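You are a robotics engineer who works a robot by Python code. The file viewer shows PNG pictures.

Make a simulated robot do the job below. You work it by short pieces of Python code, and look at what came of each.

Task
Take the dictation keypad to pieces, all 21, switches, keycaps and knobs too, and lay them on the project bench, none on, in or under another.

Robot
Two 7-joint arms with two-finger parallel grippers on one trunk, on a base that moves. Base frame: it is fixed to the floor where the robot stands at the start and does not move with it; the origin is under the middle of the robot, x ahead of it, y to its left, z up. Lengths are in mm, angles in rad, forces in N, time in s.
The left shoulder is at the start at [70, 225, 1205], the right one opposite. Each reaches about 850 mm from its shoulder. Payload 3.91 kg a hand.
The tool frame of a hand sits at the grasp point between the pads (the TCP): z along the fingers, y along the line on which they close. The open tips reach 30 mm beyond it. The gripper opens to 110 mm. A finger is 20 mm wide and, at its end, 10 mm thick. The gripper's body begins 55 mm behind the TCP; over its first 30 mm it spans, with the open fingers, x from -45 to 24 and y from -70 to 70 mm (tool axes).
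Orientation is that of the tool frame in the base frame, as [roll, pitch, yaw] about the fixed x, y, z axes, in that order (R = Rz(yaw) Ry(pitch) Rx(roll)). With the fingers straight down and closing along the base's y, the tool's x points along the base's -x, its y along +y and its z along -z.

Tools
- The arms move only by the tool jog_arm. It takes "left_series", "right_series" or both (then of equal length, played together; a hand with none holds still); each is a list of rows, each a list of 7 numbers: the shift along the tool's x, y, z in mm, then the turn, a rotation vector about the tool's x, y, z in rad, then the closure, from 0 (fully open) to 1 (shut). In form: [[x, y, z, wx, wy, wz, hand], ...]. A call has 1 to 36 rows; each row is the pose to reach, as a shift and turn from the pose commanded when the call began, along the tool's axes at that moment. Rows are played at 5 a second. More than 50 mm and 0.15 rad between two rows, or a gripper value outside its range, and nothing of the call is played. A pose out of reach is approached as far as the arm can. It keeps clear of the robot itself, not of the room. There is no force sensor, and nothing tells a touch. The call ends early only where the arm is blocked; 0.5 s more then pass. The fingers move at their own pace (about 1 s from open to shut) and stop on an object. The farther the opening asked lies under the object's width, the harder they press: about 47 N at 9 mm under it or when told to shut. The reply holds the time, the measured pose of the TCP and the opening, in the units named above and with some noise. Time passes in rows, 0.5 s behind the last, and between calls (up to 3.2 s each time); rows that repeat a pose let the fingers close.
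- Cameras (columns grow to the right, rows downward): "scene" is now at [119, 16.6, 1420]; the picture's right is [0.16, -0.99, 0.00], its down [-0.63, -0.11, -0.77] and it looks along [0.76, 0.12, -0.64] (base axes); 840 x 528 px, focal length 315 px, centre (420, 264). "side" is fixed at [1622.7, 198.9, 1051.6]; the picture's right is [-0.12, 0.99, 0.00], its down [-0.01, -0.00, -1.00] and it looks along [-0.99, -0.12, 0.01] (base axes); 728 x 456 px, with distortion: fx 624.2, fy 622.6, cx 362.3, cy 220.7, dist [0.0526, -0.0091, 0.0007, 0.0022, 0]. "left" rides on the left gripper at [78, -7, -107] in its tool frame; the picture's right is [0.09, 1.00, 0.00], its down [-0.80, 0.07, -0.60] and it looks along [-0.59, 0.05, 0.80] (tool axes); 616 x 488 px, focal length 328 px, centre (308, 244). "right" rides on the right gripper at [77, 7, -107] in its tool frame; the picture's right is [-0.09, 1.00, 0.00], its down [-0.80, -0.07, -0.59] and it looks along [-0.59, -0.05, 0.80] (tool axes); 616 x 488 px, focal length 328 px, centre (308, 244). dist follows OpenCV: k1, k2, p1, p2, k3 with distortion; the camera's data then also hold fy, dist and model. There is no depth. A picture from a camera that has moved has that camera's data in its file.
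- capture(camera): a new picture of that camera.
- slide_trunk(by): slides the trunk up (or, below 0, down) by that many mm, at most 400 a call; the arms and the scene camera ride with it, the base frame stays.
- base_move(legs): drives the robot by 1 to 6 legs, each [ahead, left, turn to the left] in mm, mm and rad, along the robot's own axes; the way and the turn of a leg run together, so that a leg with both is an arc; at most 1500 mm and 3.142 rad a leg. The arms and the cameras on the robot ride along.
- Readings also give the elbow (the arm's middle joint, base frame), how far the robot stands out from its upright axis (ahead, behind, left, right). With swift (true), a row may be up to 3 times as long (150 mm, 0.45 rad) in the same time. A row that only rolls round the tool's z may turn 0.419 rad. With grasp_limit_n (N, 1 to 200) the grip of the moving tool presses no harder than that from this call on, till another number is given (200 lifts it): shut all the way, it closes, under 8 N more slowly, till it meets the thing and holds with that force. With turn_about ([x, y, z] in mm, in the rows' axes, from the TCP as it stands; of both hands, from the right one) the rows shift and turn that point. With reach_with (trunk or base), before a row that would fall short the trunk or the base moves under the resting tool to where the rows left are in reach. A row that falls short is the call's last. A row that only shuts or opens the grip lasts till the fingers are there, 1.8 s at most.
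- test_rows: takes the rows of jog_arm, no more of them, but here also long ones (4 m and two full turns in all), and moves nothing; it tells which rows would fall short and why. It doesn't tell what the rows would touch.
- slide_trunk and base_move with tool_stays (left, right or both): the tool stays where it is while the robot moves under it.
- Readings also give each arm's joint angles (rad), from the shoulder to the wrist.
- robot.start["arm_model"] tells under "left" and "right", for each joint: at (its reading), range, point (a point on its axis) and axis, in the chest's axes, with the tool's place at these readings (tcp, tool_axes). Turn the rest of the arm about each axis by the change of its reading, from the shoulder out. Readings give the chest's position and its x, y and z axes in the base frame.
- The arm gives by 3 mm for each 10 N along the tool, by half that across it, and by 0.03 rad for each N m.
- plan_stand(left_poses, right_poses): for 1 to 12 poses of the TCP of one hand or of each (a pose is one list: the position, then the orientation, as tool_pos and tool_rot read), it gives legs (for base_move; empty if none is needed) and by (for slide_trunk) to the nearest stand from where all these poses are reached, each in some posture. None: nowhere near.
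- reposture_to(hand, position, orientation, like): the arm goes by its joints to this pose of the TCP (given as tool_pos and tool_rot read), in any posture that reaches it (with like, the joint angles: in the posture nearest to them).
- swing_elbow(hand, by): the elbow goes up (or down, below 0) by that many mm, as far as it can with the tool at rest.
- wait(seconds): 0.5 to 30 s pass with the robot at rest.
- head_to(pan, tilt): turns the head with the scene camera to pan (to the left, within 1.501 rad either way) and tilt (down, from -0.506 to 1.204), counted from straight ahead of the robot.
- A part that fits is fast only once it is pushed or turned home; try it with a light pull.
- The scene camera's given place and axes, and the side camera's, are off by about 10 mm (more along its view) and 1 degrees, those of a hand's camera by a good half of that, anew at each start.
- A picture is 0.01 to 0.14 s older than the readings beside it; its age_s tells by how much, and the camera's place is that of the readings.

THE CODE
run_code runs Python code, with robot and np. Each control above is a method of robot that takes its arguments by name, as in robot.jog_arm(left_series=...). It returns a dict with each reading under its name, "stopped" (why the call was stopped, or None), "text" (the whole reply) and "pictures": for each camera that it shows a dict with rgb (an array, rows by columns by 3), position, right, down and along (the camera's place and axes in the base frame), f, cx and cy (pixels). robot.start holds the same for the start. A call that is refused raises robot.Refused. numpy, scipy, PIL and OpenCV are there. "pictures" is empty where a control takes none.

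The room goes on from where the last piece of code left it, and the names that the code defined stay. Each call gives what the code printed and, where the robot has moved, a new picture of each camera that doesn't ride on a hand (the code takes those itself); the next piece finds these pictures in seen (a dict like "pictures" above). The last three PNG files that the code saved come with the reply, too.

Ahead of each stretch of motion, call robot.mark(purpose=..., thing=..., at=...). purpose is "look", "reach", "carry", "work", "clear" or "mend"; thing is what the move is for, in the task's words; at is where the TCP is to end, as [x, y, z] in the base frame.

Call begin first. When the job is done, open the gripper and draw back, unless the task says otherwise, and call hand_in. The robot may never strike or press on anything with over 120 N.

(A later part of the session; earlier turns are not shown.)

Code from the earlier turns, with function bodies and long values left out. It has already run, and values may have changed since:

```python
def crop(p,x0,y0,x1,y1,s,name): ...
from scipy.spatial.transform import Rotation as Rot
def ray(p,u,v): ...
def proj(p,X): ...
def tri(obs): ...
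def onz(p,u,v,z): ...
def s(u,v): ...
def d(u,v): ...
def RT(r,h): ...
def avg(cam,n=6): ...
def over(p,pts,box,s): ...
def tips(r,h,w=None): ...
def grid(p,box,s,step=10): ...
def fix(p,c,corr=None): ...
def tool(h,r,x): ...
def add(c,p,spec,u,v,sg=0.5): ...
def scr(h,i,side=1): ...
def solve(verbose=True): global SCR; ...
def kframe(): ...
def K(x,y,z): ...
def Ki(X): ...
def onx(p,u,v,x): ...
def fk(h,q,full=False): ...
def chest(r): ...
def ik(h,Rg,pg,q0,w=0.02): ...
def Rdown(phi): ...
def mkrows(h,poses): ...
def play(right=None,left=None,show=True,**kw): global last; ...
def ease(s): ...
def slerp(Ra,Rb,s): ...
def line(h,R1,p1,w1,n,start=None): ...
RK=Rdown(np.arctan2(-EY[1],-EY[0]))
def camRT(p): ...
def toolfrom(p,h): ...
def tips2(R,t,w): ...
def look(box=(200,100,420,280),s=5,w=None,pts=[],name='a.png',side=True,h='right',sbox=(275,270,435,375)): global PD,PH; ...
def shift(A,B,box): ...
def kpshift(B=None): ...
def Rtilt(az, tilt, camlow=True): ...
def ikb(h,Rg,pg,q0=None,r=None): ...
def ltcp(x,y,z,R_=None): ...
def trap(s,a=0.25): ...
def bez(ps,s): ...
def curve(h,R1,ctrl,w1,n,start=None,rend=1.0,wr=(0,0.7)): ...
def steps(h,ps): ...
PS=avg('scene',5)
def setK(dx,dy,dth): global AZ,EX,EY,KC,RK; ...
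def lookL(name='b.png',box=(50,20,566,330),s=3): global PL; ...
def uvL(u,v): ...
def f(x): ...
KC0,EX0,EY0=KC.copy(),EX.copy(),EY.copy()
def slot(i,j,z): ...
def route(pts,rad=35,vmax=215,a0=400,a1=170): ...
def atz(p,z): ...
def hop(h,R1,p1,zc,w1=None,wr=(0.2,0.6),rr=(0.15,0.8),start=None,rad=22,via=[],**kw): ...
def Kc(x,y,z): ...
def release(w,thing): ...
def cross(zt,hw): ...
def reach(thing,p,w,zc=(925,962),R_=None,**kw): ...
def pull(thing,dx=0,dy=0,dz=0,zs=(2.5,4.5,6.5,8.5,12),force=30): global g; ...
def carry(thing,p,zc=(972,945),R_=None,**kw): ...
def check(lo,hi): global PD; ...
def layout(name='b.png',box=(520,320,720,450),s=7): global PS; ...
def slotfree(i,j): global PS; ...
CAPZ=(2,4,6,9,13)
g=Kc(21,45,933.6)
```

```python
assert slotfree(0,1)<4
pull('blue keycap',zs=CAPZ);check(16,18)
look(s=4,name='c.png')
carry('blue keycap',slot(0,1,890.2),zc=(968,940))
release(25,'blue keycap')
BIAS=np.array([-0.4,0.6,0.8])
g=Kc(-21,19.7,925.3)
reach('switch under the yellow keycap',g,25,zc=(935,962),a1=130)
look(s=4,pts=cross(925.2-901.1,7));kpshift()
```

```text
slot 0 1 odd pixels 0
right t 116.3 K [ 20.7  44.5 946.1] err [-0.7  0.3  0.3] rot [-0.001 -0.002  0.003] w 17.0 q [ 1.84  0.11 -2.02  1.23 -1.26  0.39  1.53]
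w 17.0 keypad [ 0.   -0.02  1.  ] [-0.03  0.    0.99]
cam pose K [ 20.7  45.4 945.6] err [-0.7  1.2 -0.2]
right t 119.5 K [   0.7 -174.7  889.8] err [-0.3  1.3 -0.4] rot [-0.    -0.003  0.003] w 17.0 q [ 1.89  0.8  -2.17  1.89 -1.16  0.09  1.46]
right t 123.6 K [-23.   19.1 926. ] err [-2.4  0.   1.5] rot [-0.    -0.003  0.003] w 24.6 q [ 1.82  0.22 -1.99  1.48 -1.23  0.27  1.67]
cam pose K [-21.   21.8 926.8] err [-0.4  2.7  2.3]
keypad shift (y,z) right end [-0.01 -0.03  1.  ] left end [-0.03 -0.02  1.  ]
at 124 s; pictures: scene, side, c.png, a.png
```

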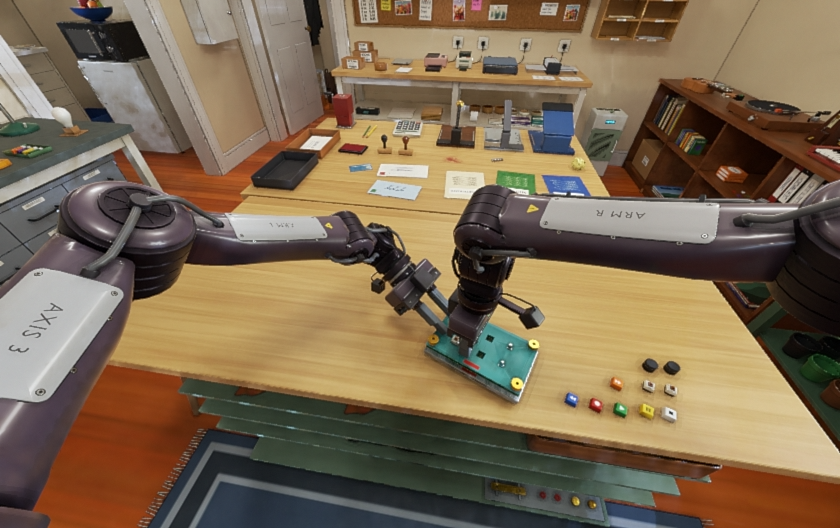

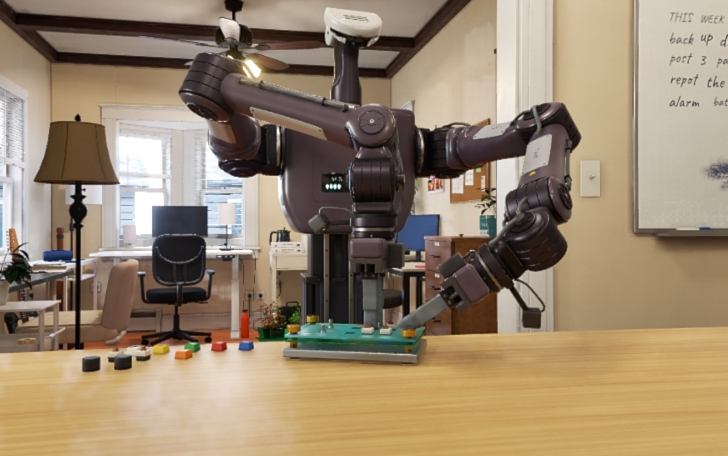

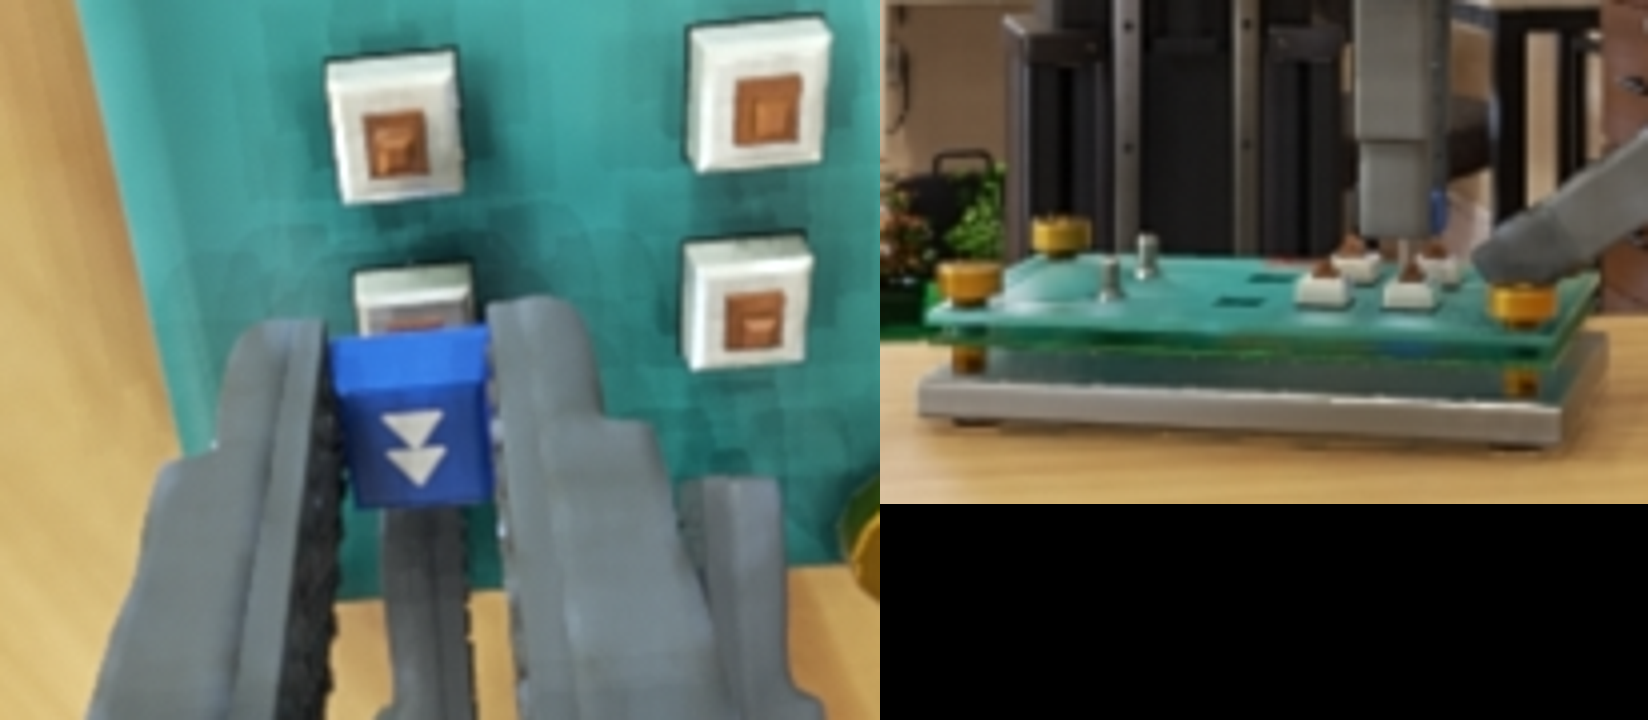

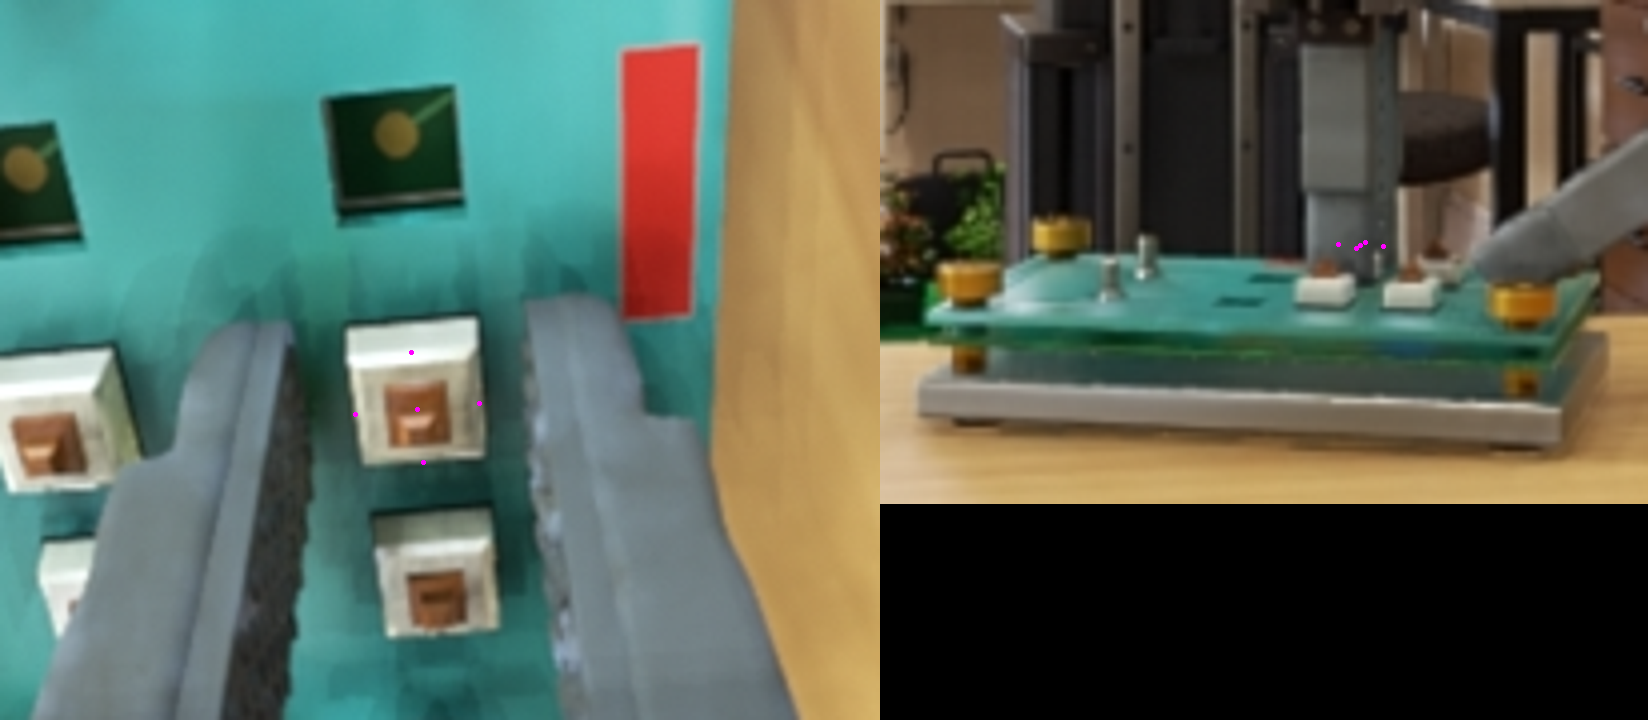

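```python
SWZ=(2,4,5.5,7.5)
assert slotfree(2,3)<4
pull('switch under the yellow keycap',zs=SWZ,force=40);check(12.3,14.3)
look(s=4,name='c.png')
carry('switch',slot(2,3,896.3),zc=(965,945))
release(24,'switch')
g=Kc(21,19.7,925.2)
reach('switch under the green keycap',g,24,zc=(935,958),a1=130)
look(s=4,pts=cross(925.2-901.1,7));kpshift()
```

```text
slot 2 3 odd pixels 0
right t 125.9 K [-21.3  20.3 934.4] err [-0.7  1.2  2.4] rot [-0.001 -0.002  0.003] w 12.8 q [ 1.84  0.21 -2.    1.49 -1.22  0.29  1.68]
w 12.8 keypad [-0.02 -0.04  1.  ] [-0.01 -0.02  1.  ]
cam pose K [-20.1  20.2 934.4] err [0.5 1.1 2.4]
right t 128.9 K [ 131.8 -247.5  898.7] err [-1.2  0.5  2.4] rot [-0.    -0.003  0.003] w 12.8 q [ 1.88  0.81 -2.24  1.42 -1.16  0.27  1.  ]
right t 134.0 K [ 20.2  19.6 925.4] err [-1.2  0.5  1. ] rot [-0.    -0.003  0.003] w 24.1 q [ 1.83  0.18 -2.05  1.33 -1.21  0.34  1.56]
cam pose K [ 20.9  20.  925.3] err [-0.5  0.9  0.9]
keypad shift (y,z) right end [-0.   -0.03  1.  ] left end [-0.17 -0.    1.  ]
at 134 s; pictures: scene, side, c.png, a.png
```

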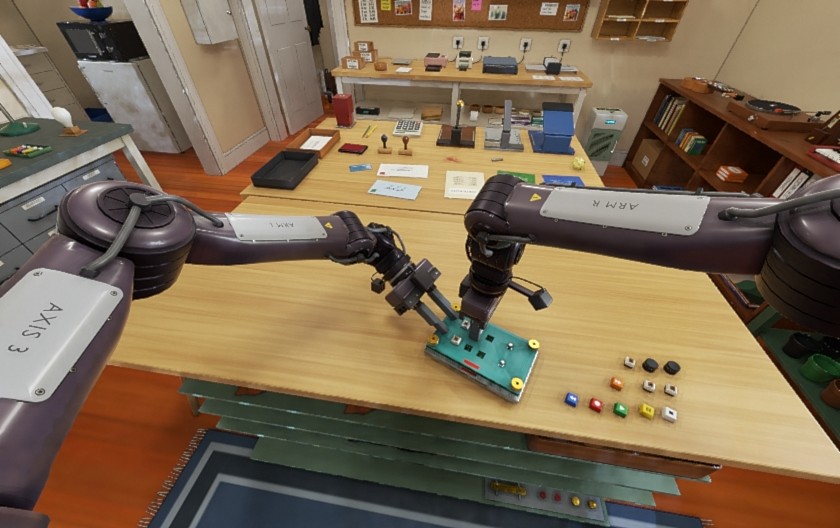

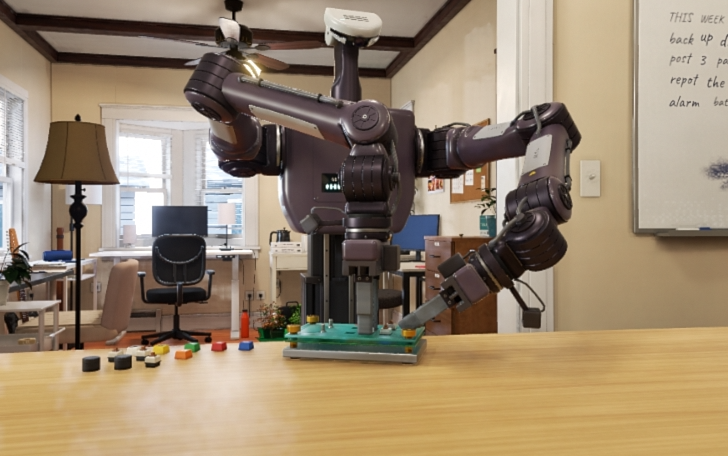

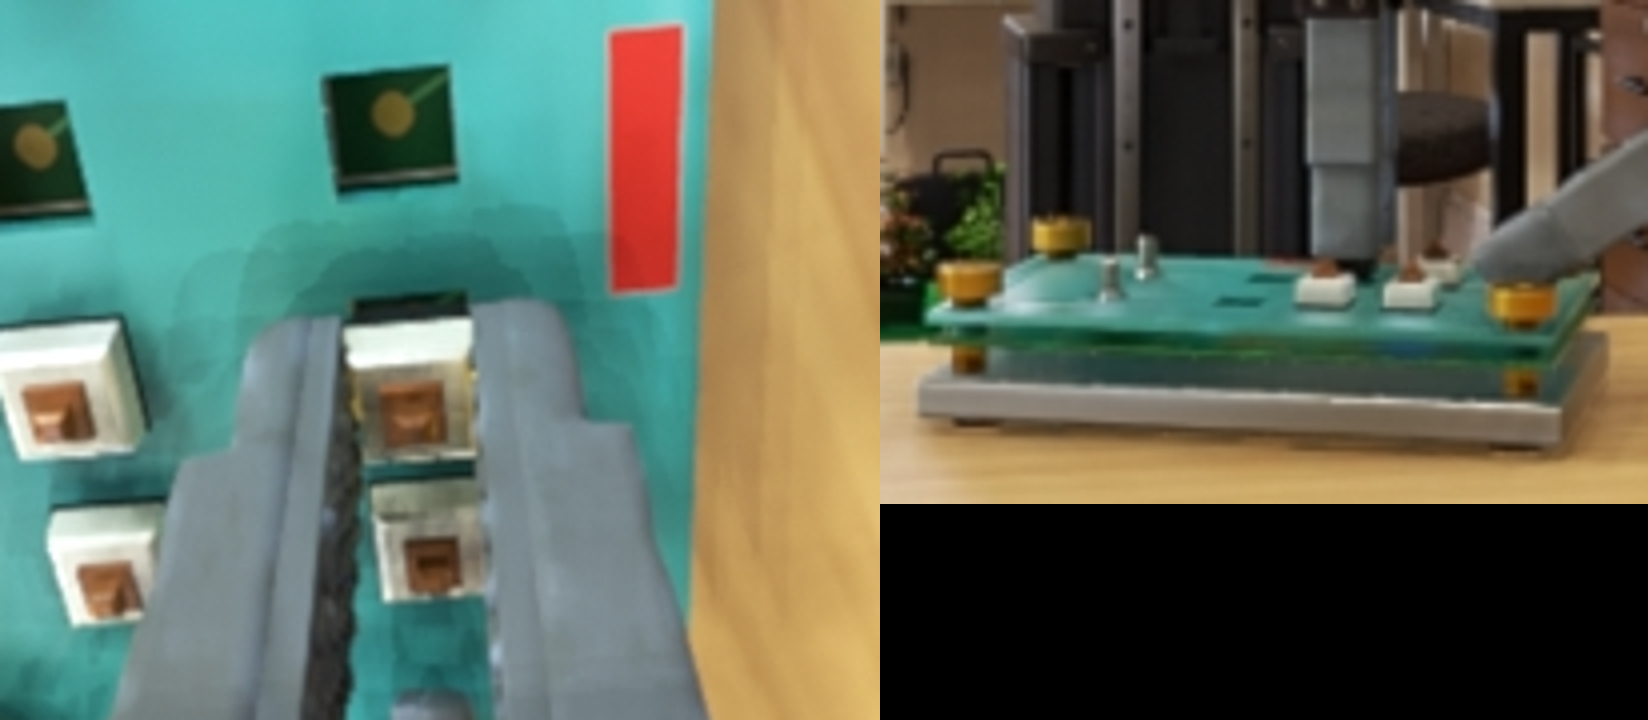

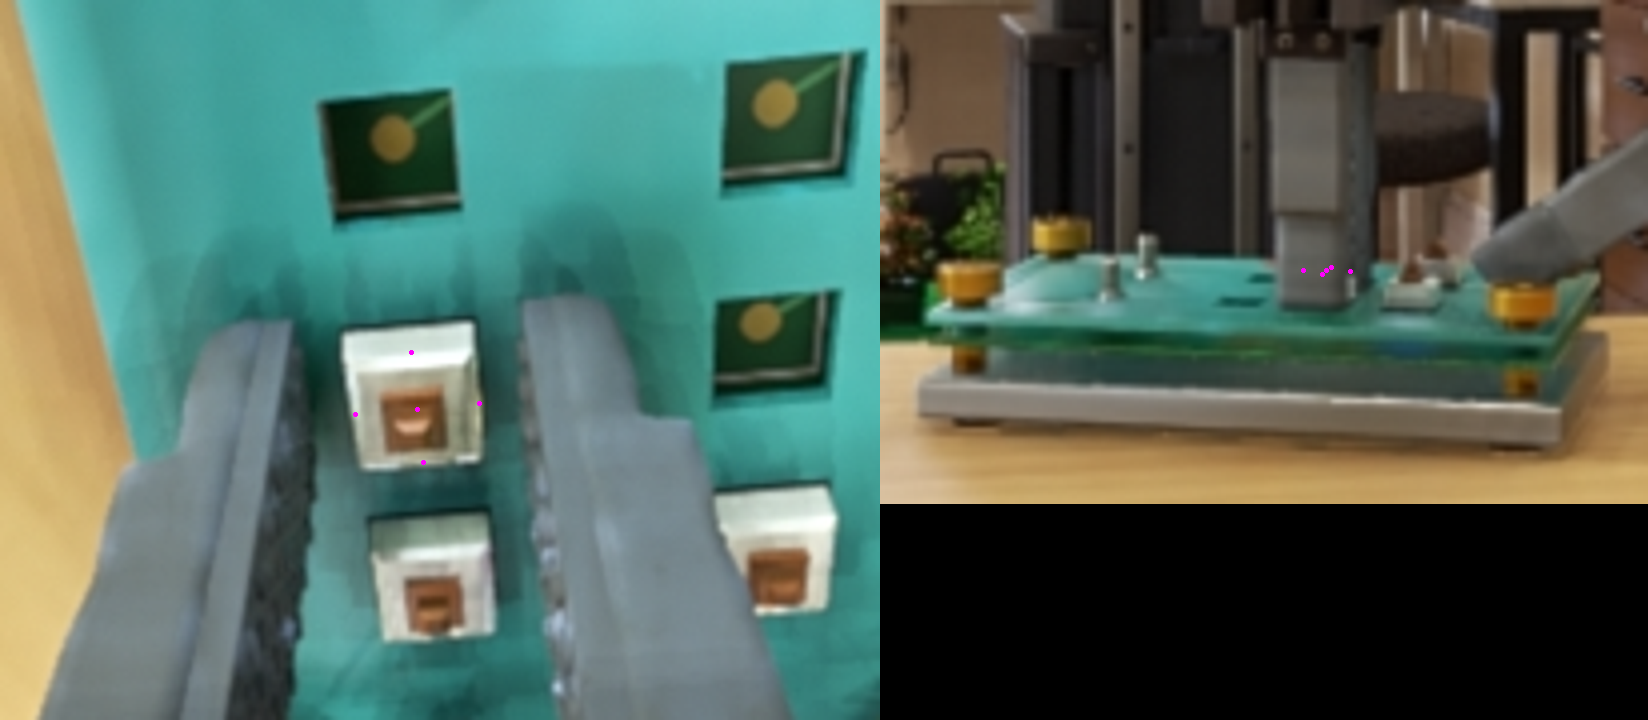

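```python
assert slotfree(2,2)<4
pull('switch under the green keycap',zs=SWZ,force=40);check(12.3,14.3)
look(s=4,name='c.png')
carry('switch',slot(2,2,896.2),zc=(965,945))
release(24,'switch')
g=Kc(-21,45.3,925.2)
reach('switch under the red keycap',g,24,zc=(935,958),a1=130)
look(s=4,pts=cross(925.2-901.1,7));kpshift()
```

```text
slot 2 2 odd pixels 0
right t 136.0 K [ 20.5  21.2 931.7] err [-0.9  2.1 -0.2] rot [-0.001 -0.002  0.003] w 13.1 q [ 1.84  0.18 -2.04  1.32 -1.22  0.35  1.55]
w 13.1 keypad [ 0.   -0.02  1.  ] [-0.15 -0.    1.  ]
cam pose K [ 21.7  21.2 932.2] err [0.3 2.1 0.3]
right t 139.0 K [ 116.5 -212.8  897.1] err [-0.5 -0.8  0.9] rot [-0.001 -0.002  0.003] w 13.1 q [ 1.87  0.75 -2.21  1.46 -1.16  0.26  1.11]
right t 143.6 K [-21.8  46.2 925.1] err [-1.2  1.5  0.7] rot [ 0.     0.002 -0.001] w 24.0 q [ 1.82  0.13 -2.01  1.39 -1.21  0.31  1.68]
cam pose K [-23.3  45.3 925. ] err [-2.7  0.6  0.6]
keypad shift (y,z) right end [-0.04  0.01  1.  ] left end [ 0.2  -0.02  0.99]
at 144 s; pictures: scene, side, c.png, a.png
```

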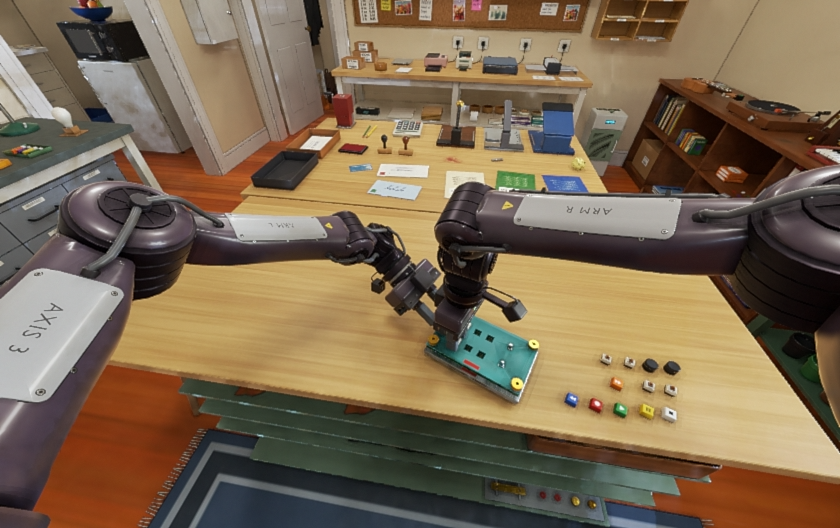

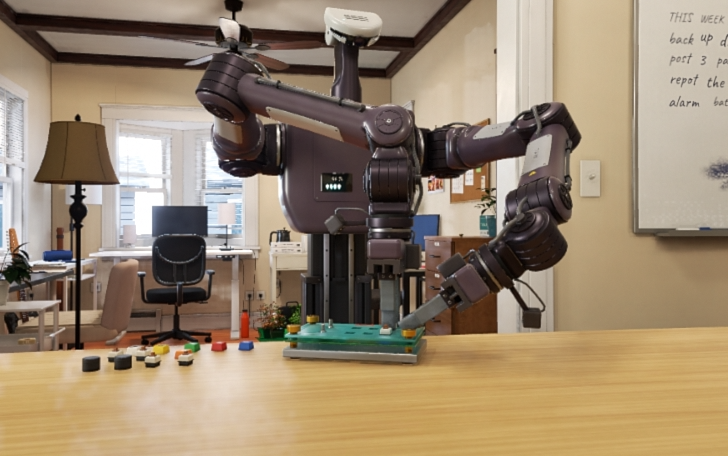

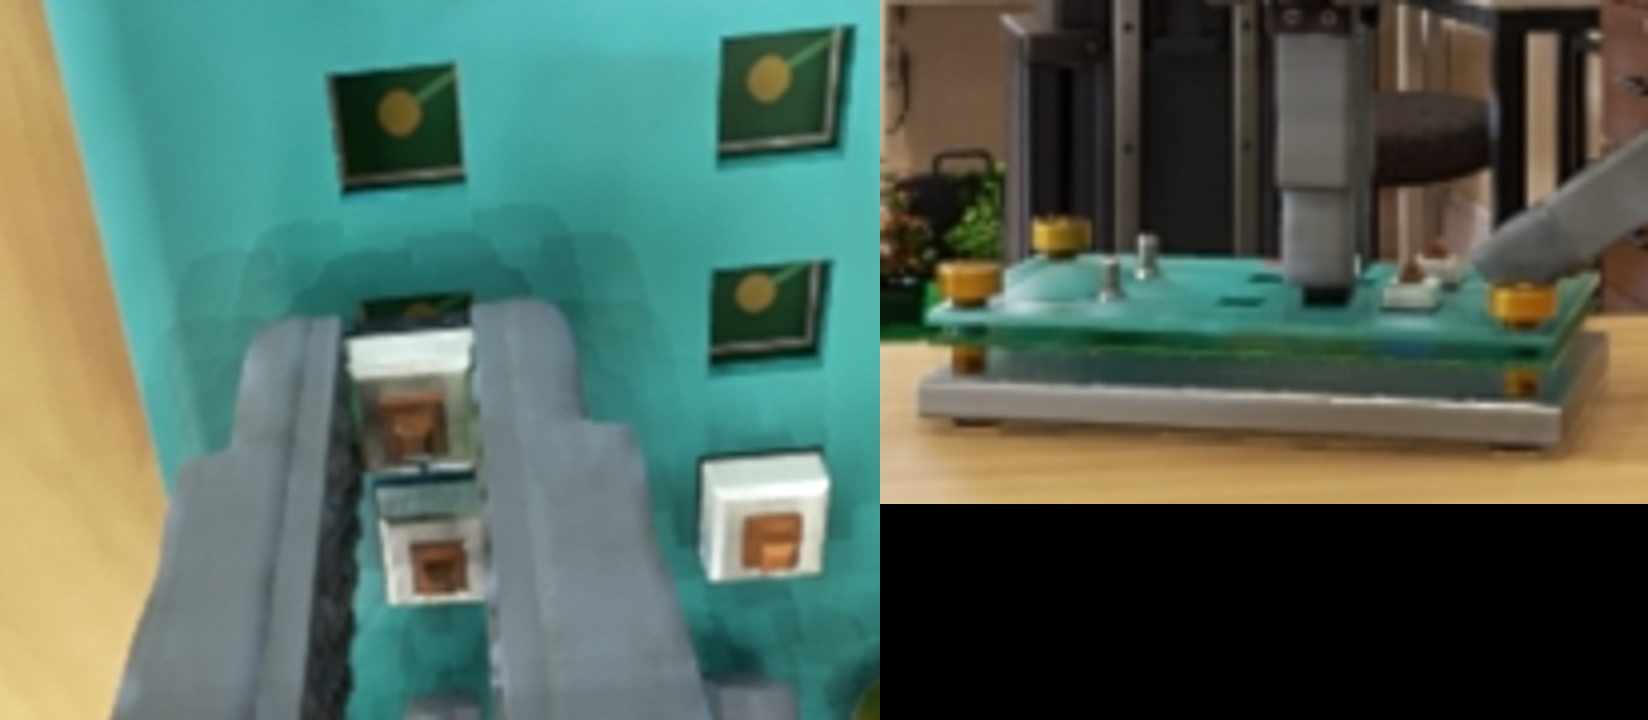

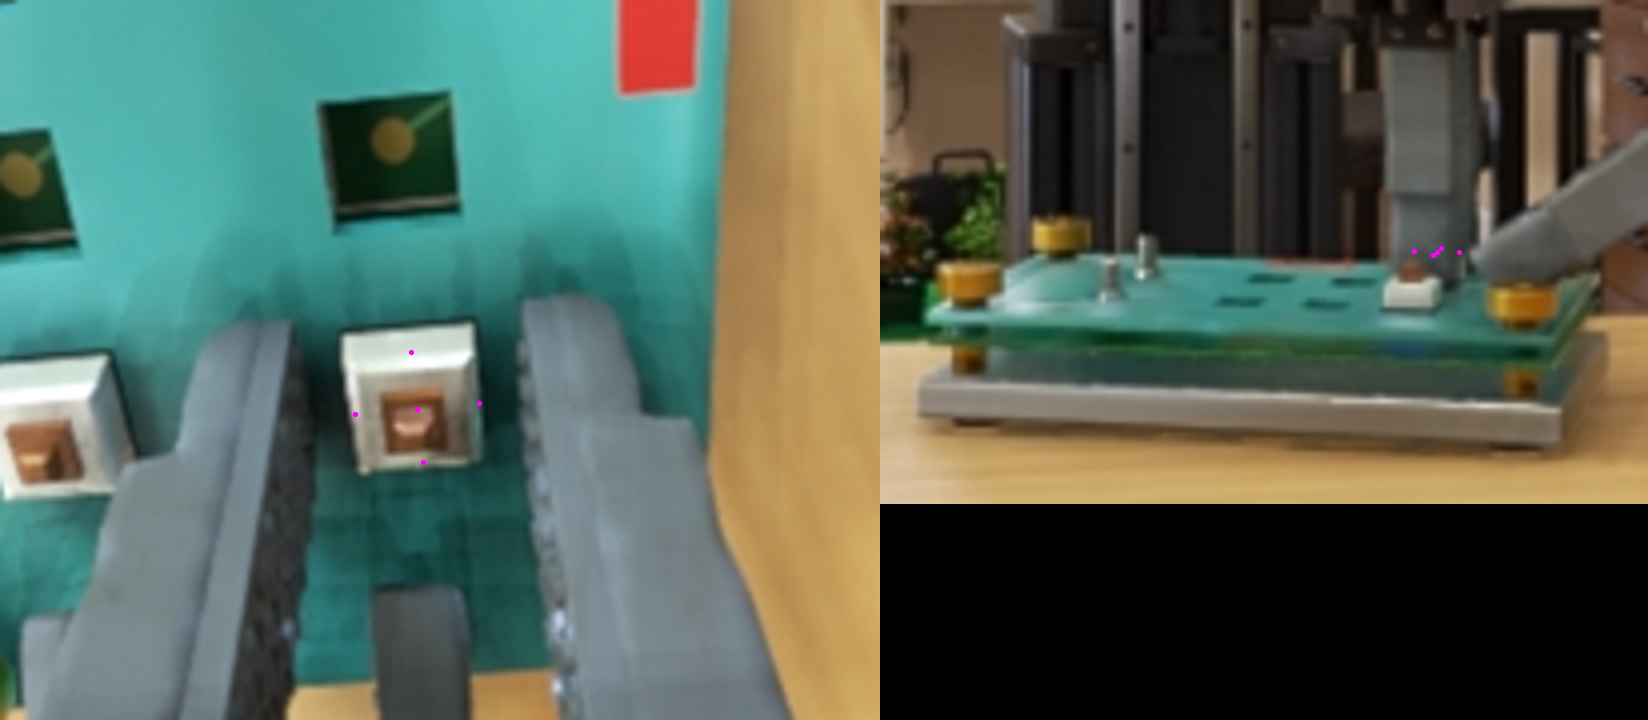

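```python
assert slotfree(2,1)<4
pull('switch under the red keycap',zs=SWZ,force=40);check(12.3,14.3)
look(s=4,name='c.png')
carry('switch',slot(2,1,896.2),zc=(965,945))
release(24,'switch')
g=Kc(21,45.3,925.2)
reach('switch under the blue keycap',g,24,zc=(935,958),a1=130)
look(s=4,pts=cross(925.2-901.1,7));kpshift()
```

```text
slot 2 1 odd pixels 0
right t 145.3 K [-21.6  47.  933.2] err [-1.   2.3  1.3] rot [-0.002  0.002 -0.001] w 13.0 q [ 1.83  0.12 -2.    1.38 -1.23  0.33  1.67]
w 13.0 keypad [-0.01  0.    1.  ] [ 0.28 -0.03  0.99]
cam pose K [-20.   46.5 934.2] err [0.6 1.8 2.3]
right t 148.7 K [  99.  -173.8  897.4] err [-2.   2.2  1.2] rot [-0.002  0.002  0.001] w 13.0 q [ 1.86  0.68 -2.18  1.49 -1.16  0.25  1.21]
right t 153.1 K [ 19.6  47.2 926.2] err [-1.8  2.5  1.8] rot [-0.002  0.002  0.001] w 23.8 q [ 1.81  0.09 -2.06  1.22 -1.21  0.38  1.55]
cam pose K [ 22.1  46.5 926.9] err [0.7 1.8 2.5]
keypad shift (y,z) right end [ 0.04 -0.02  1.  ] left end [ 0.04 -0.02  0.99]
at 153 s; pictures: scene, side, c.png, a.png
```

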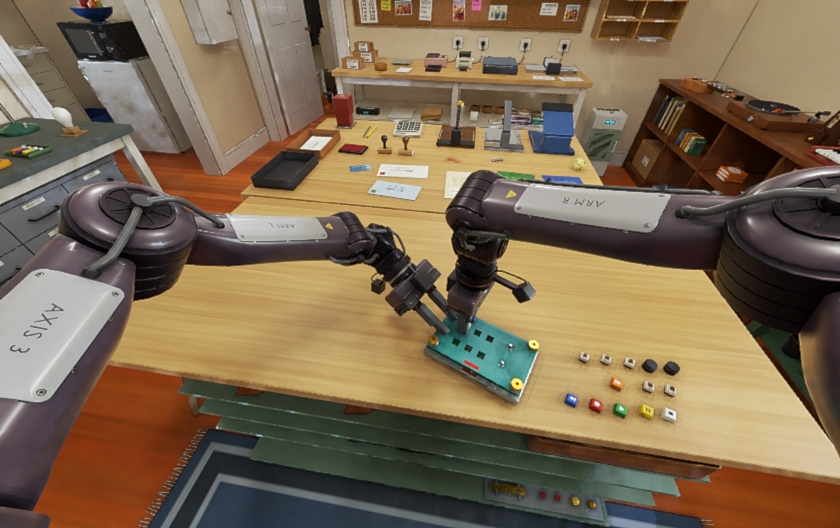

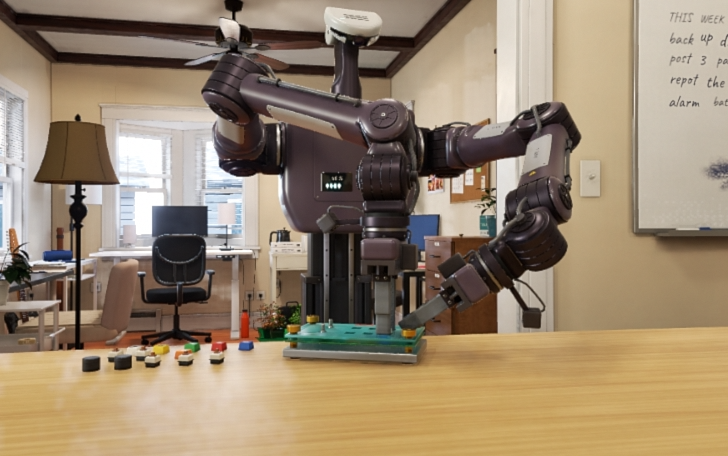

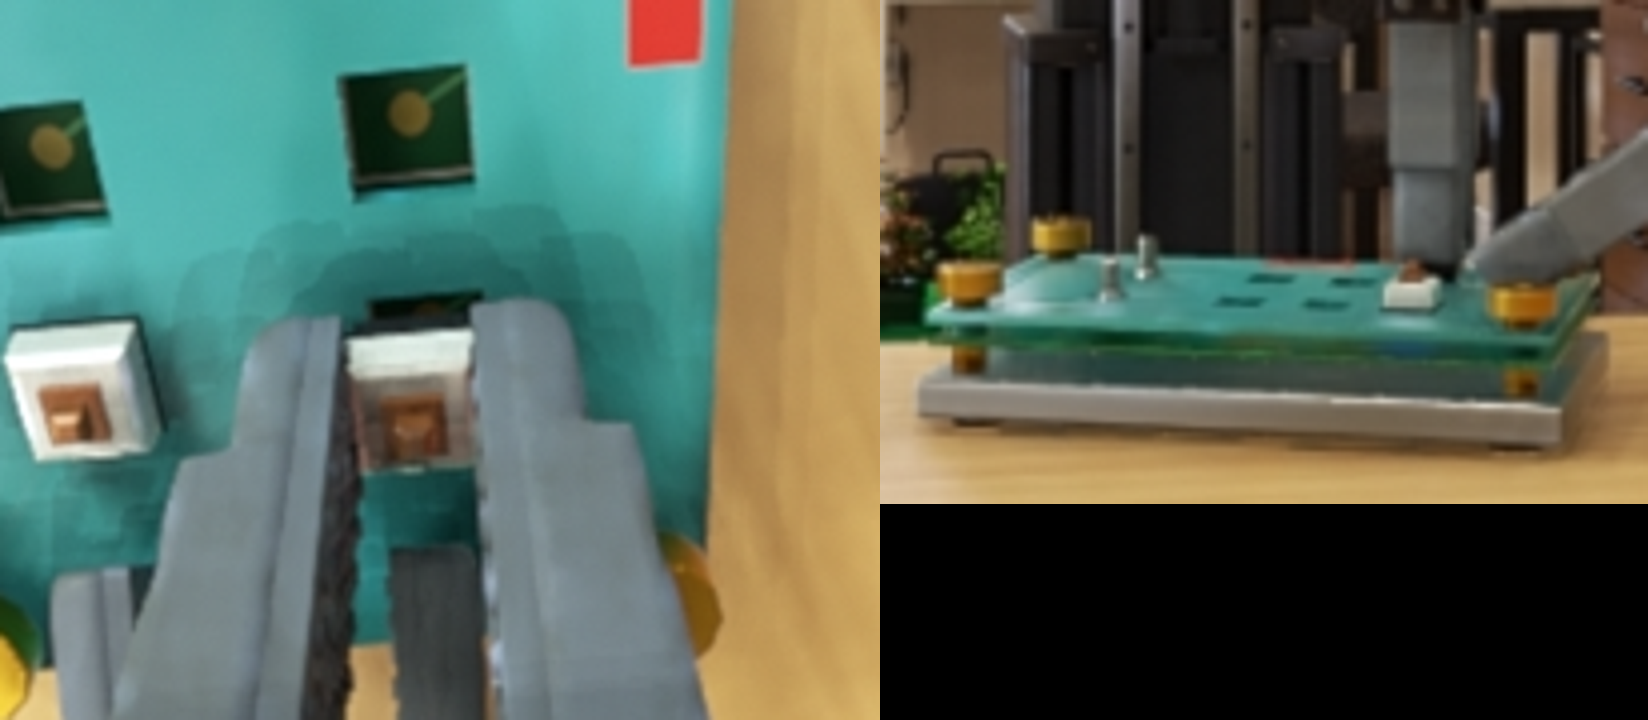

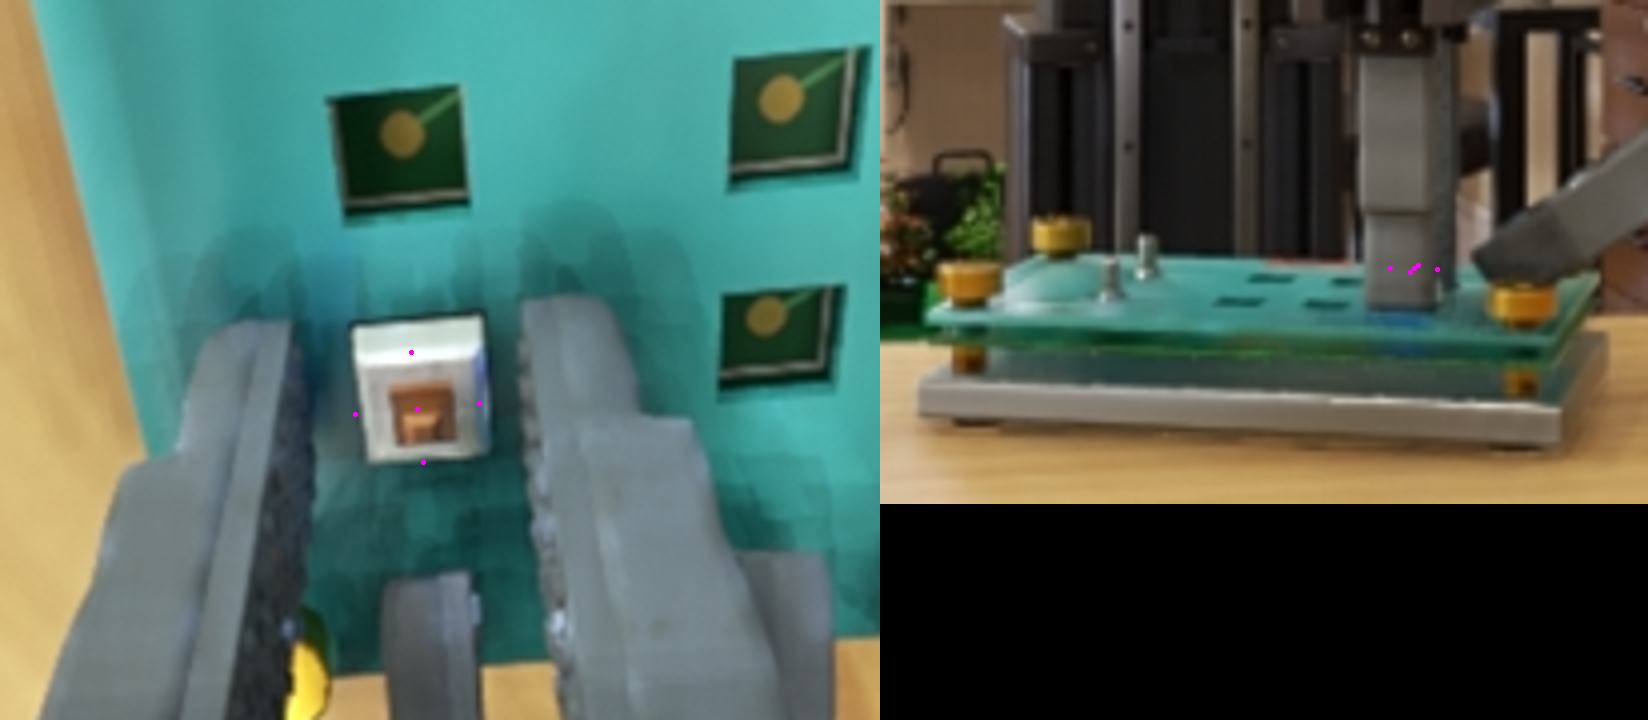

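```python
assert slotfree(1,1)<4
pull('switch under the blue keycap',zs=SWZ,force=40);check(12.3,14.3)
look(s=4,name='c.png')
carry('switch',slot(1,1,896.8),zc=(965,945))
release(29,'switch')
def rollz(R_,a):return R_@Rot.from_rotvec([0,0,a]).as_matrix()
BIAS=np.array([-0.6,1.0,1.0])
g=Kc(-46,-82,926.5)
q,e=ikb('right',RK,g);print(q,e)
A0=2.72-q[6];print(A0)
ps=hop('right',rollz(RK,A0),g,(955,960),rr=(0.1,0.95),vmax=110,a1=90);print(len(ps),steps('right',ps))
print(robot.test_rows(right_series=mkrows('right',ps))['text'])
```

```text
slot 1 1 odd pixels 0
right t 155.2 K [ 21.2  45.2 935.2] err [-0.2  0.5  3.3] rot [ 0.003 -0.005  0.001] w 12.9 q [ 1.83  0.1  -2.05  1.23 -1.22  0.38  1.55]
w 12.9 keypad [ 0.03 -0.03  1.  ] [ 0.02 -0.01  0.99]
cam pose K [ 22.4  46.9 935.3] err [1.  2.2 3.4]
right t 158.7 K [  49.  -176.4  898. ] err [-2.  -0.4  1.2] rot [ 0.001 -0.005  0.001] w 12.9 q [ 1.91  0.75 -2.2   1.72 -1.14  0.18  1.34]
[ 1.937  0.528 -2.088  1.908 -1.159  0.171  1.75 ] 0.002065388333842854
0.9703750407203877
14 [20.438  0.109]
every row is in reach
at 160 s; pictures: scene, side, c.png
```

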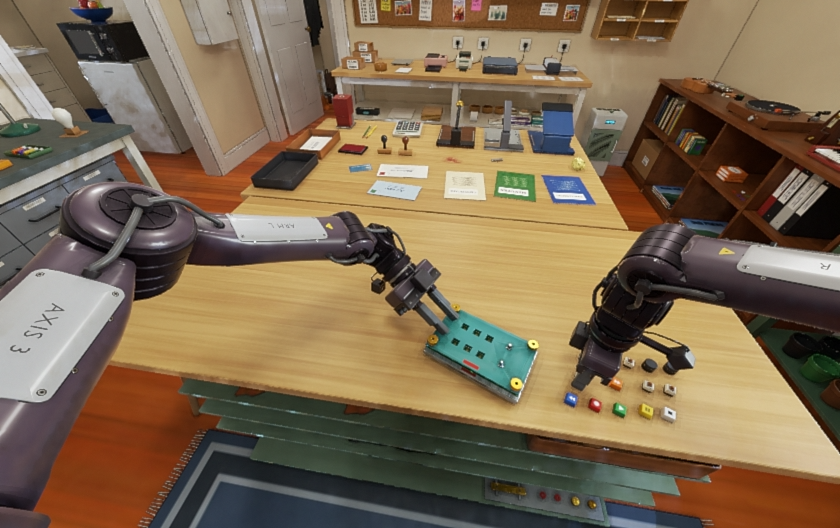

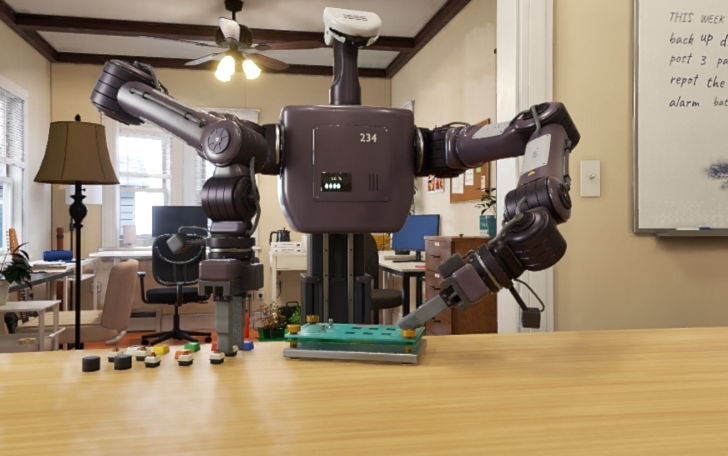

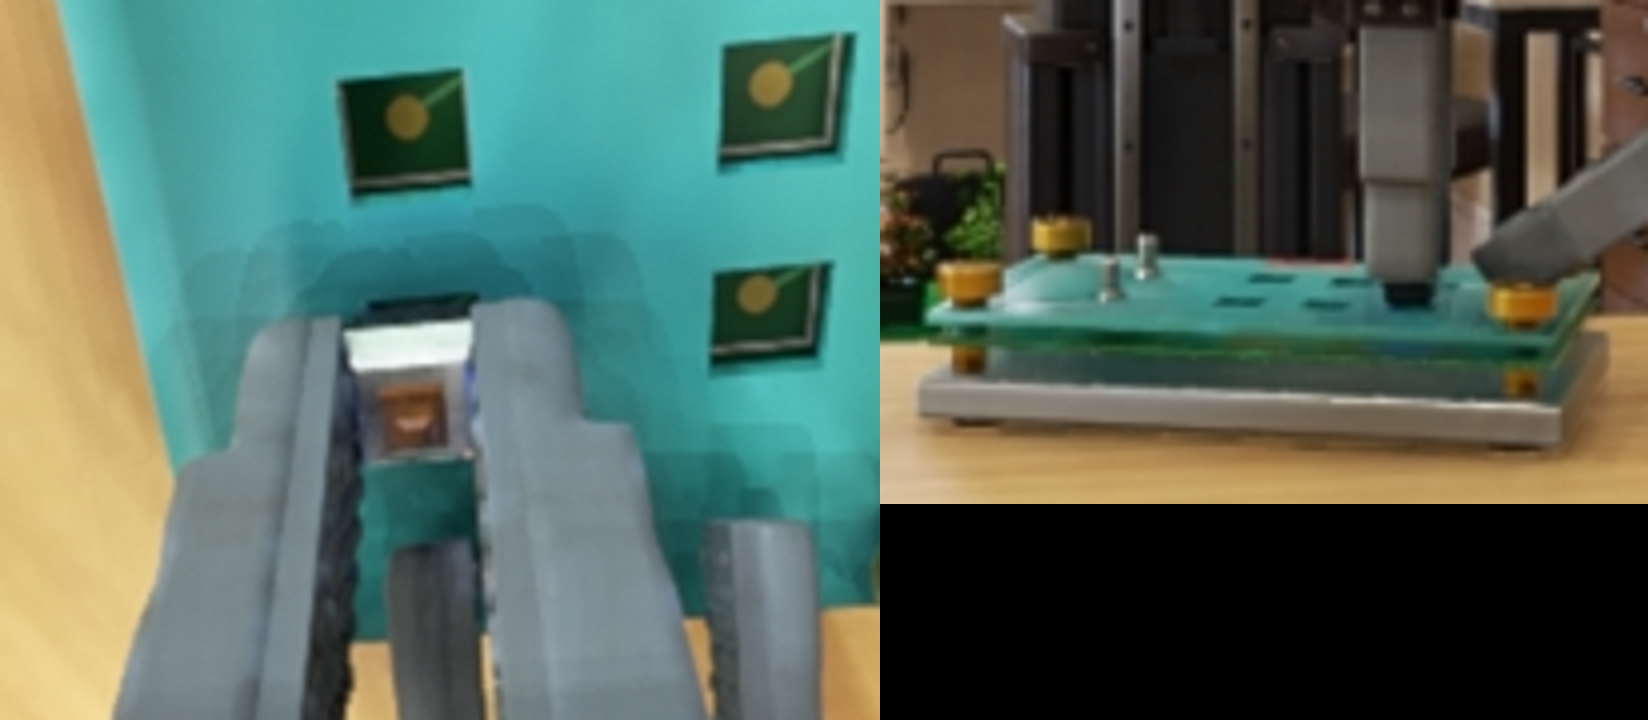

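```python
robot.mark(purpose='reach',thing='near right thumb nut',at=g.tolist());play(ps)
look(s=4,pts=cross(926.5-905.7,9.75));kpshift();lookL()
```

```text
right t 162.9 K [-45.2 -81.2 926.9] err [0.2 1.8 1.4] rot [-0.003 -0.003  0.001] w 28.9 q [ 1.88  0.54 -2.01  1.89 -1.23  0.16  2.69]
cam pose K [-45.2 -82.6 927.6] err [0.2 0.4 2.1]
keypad shift (y,z) right end [-0.05  0.04  1.  ] left end [ 0.01 -0.03  1.  ]
left contact pt [  0.9  73.9 894.4]
at 163 s; pictures: scene, side, a.png, b.png
```

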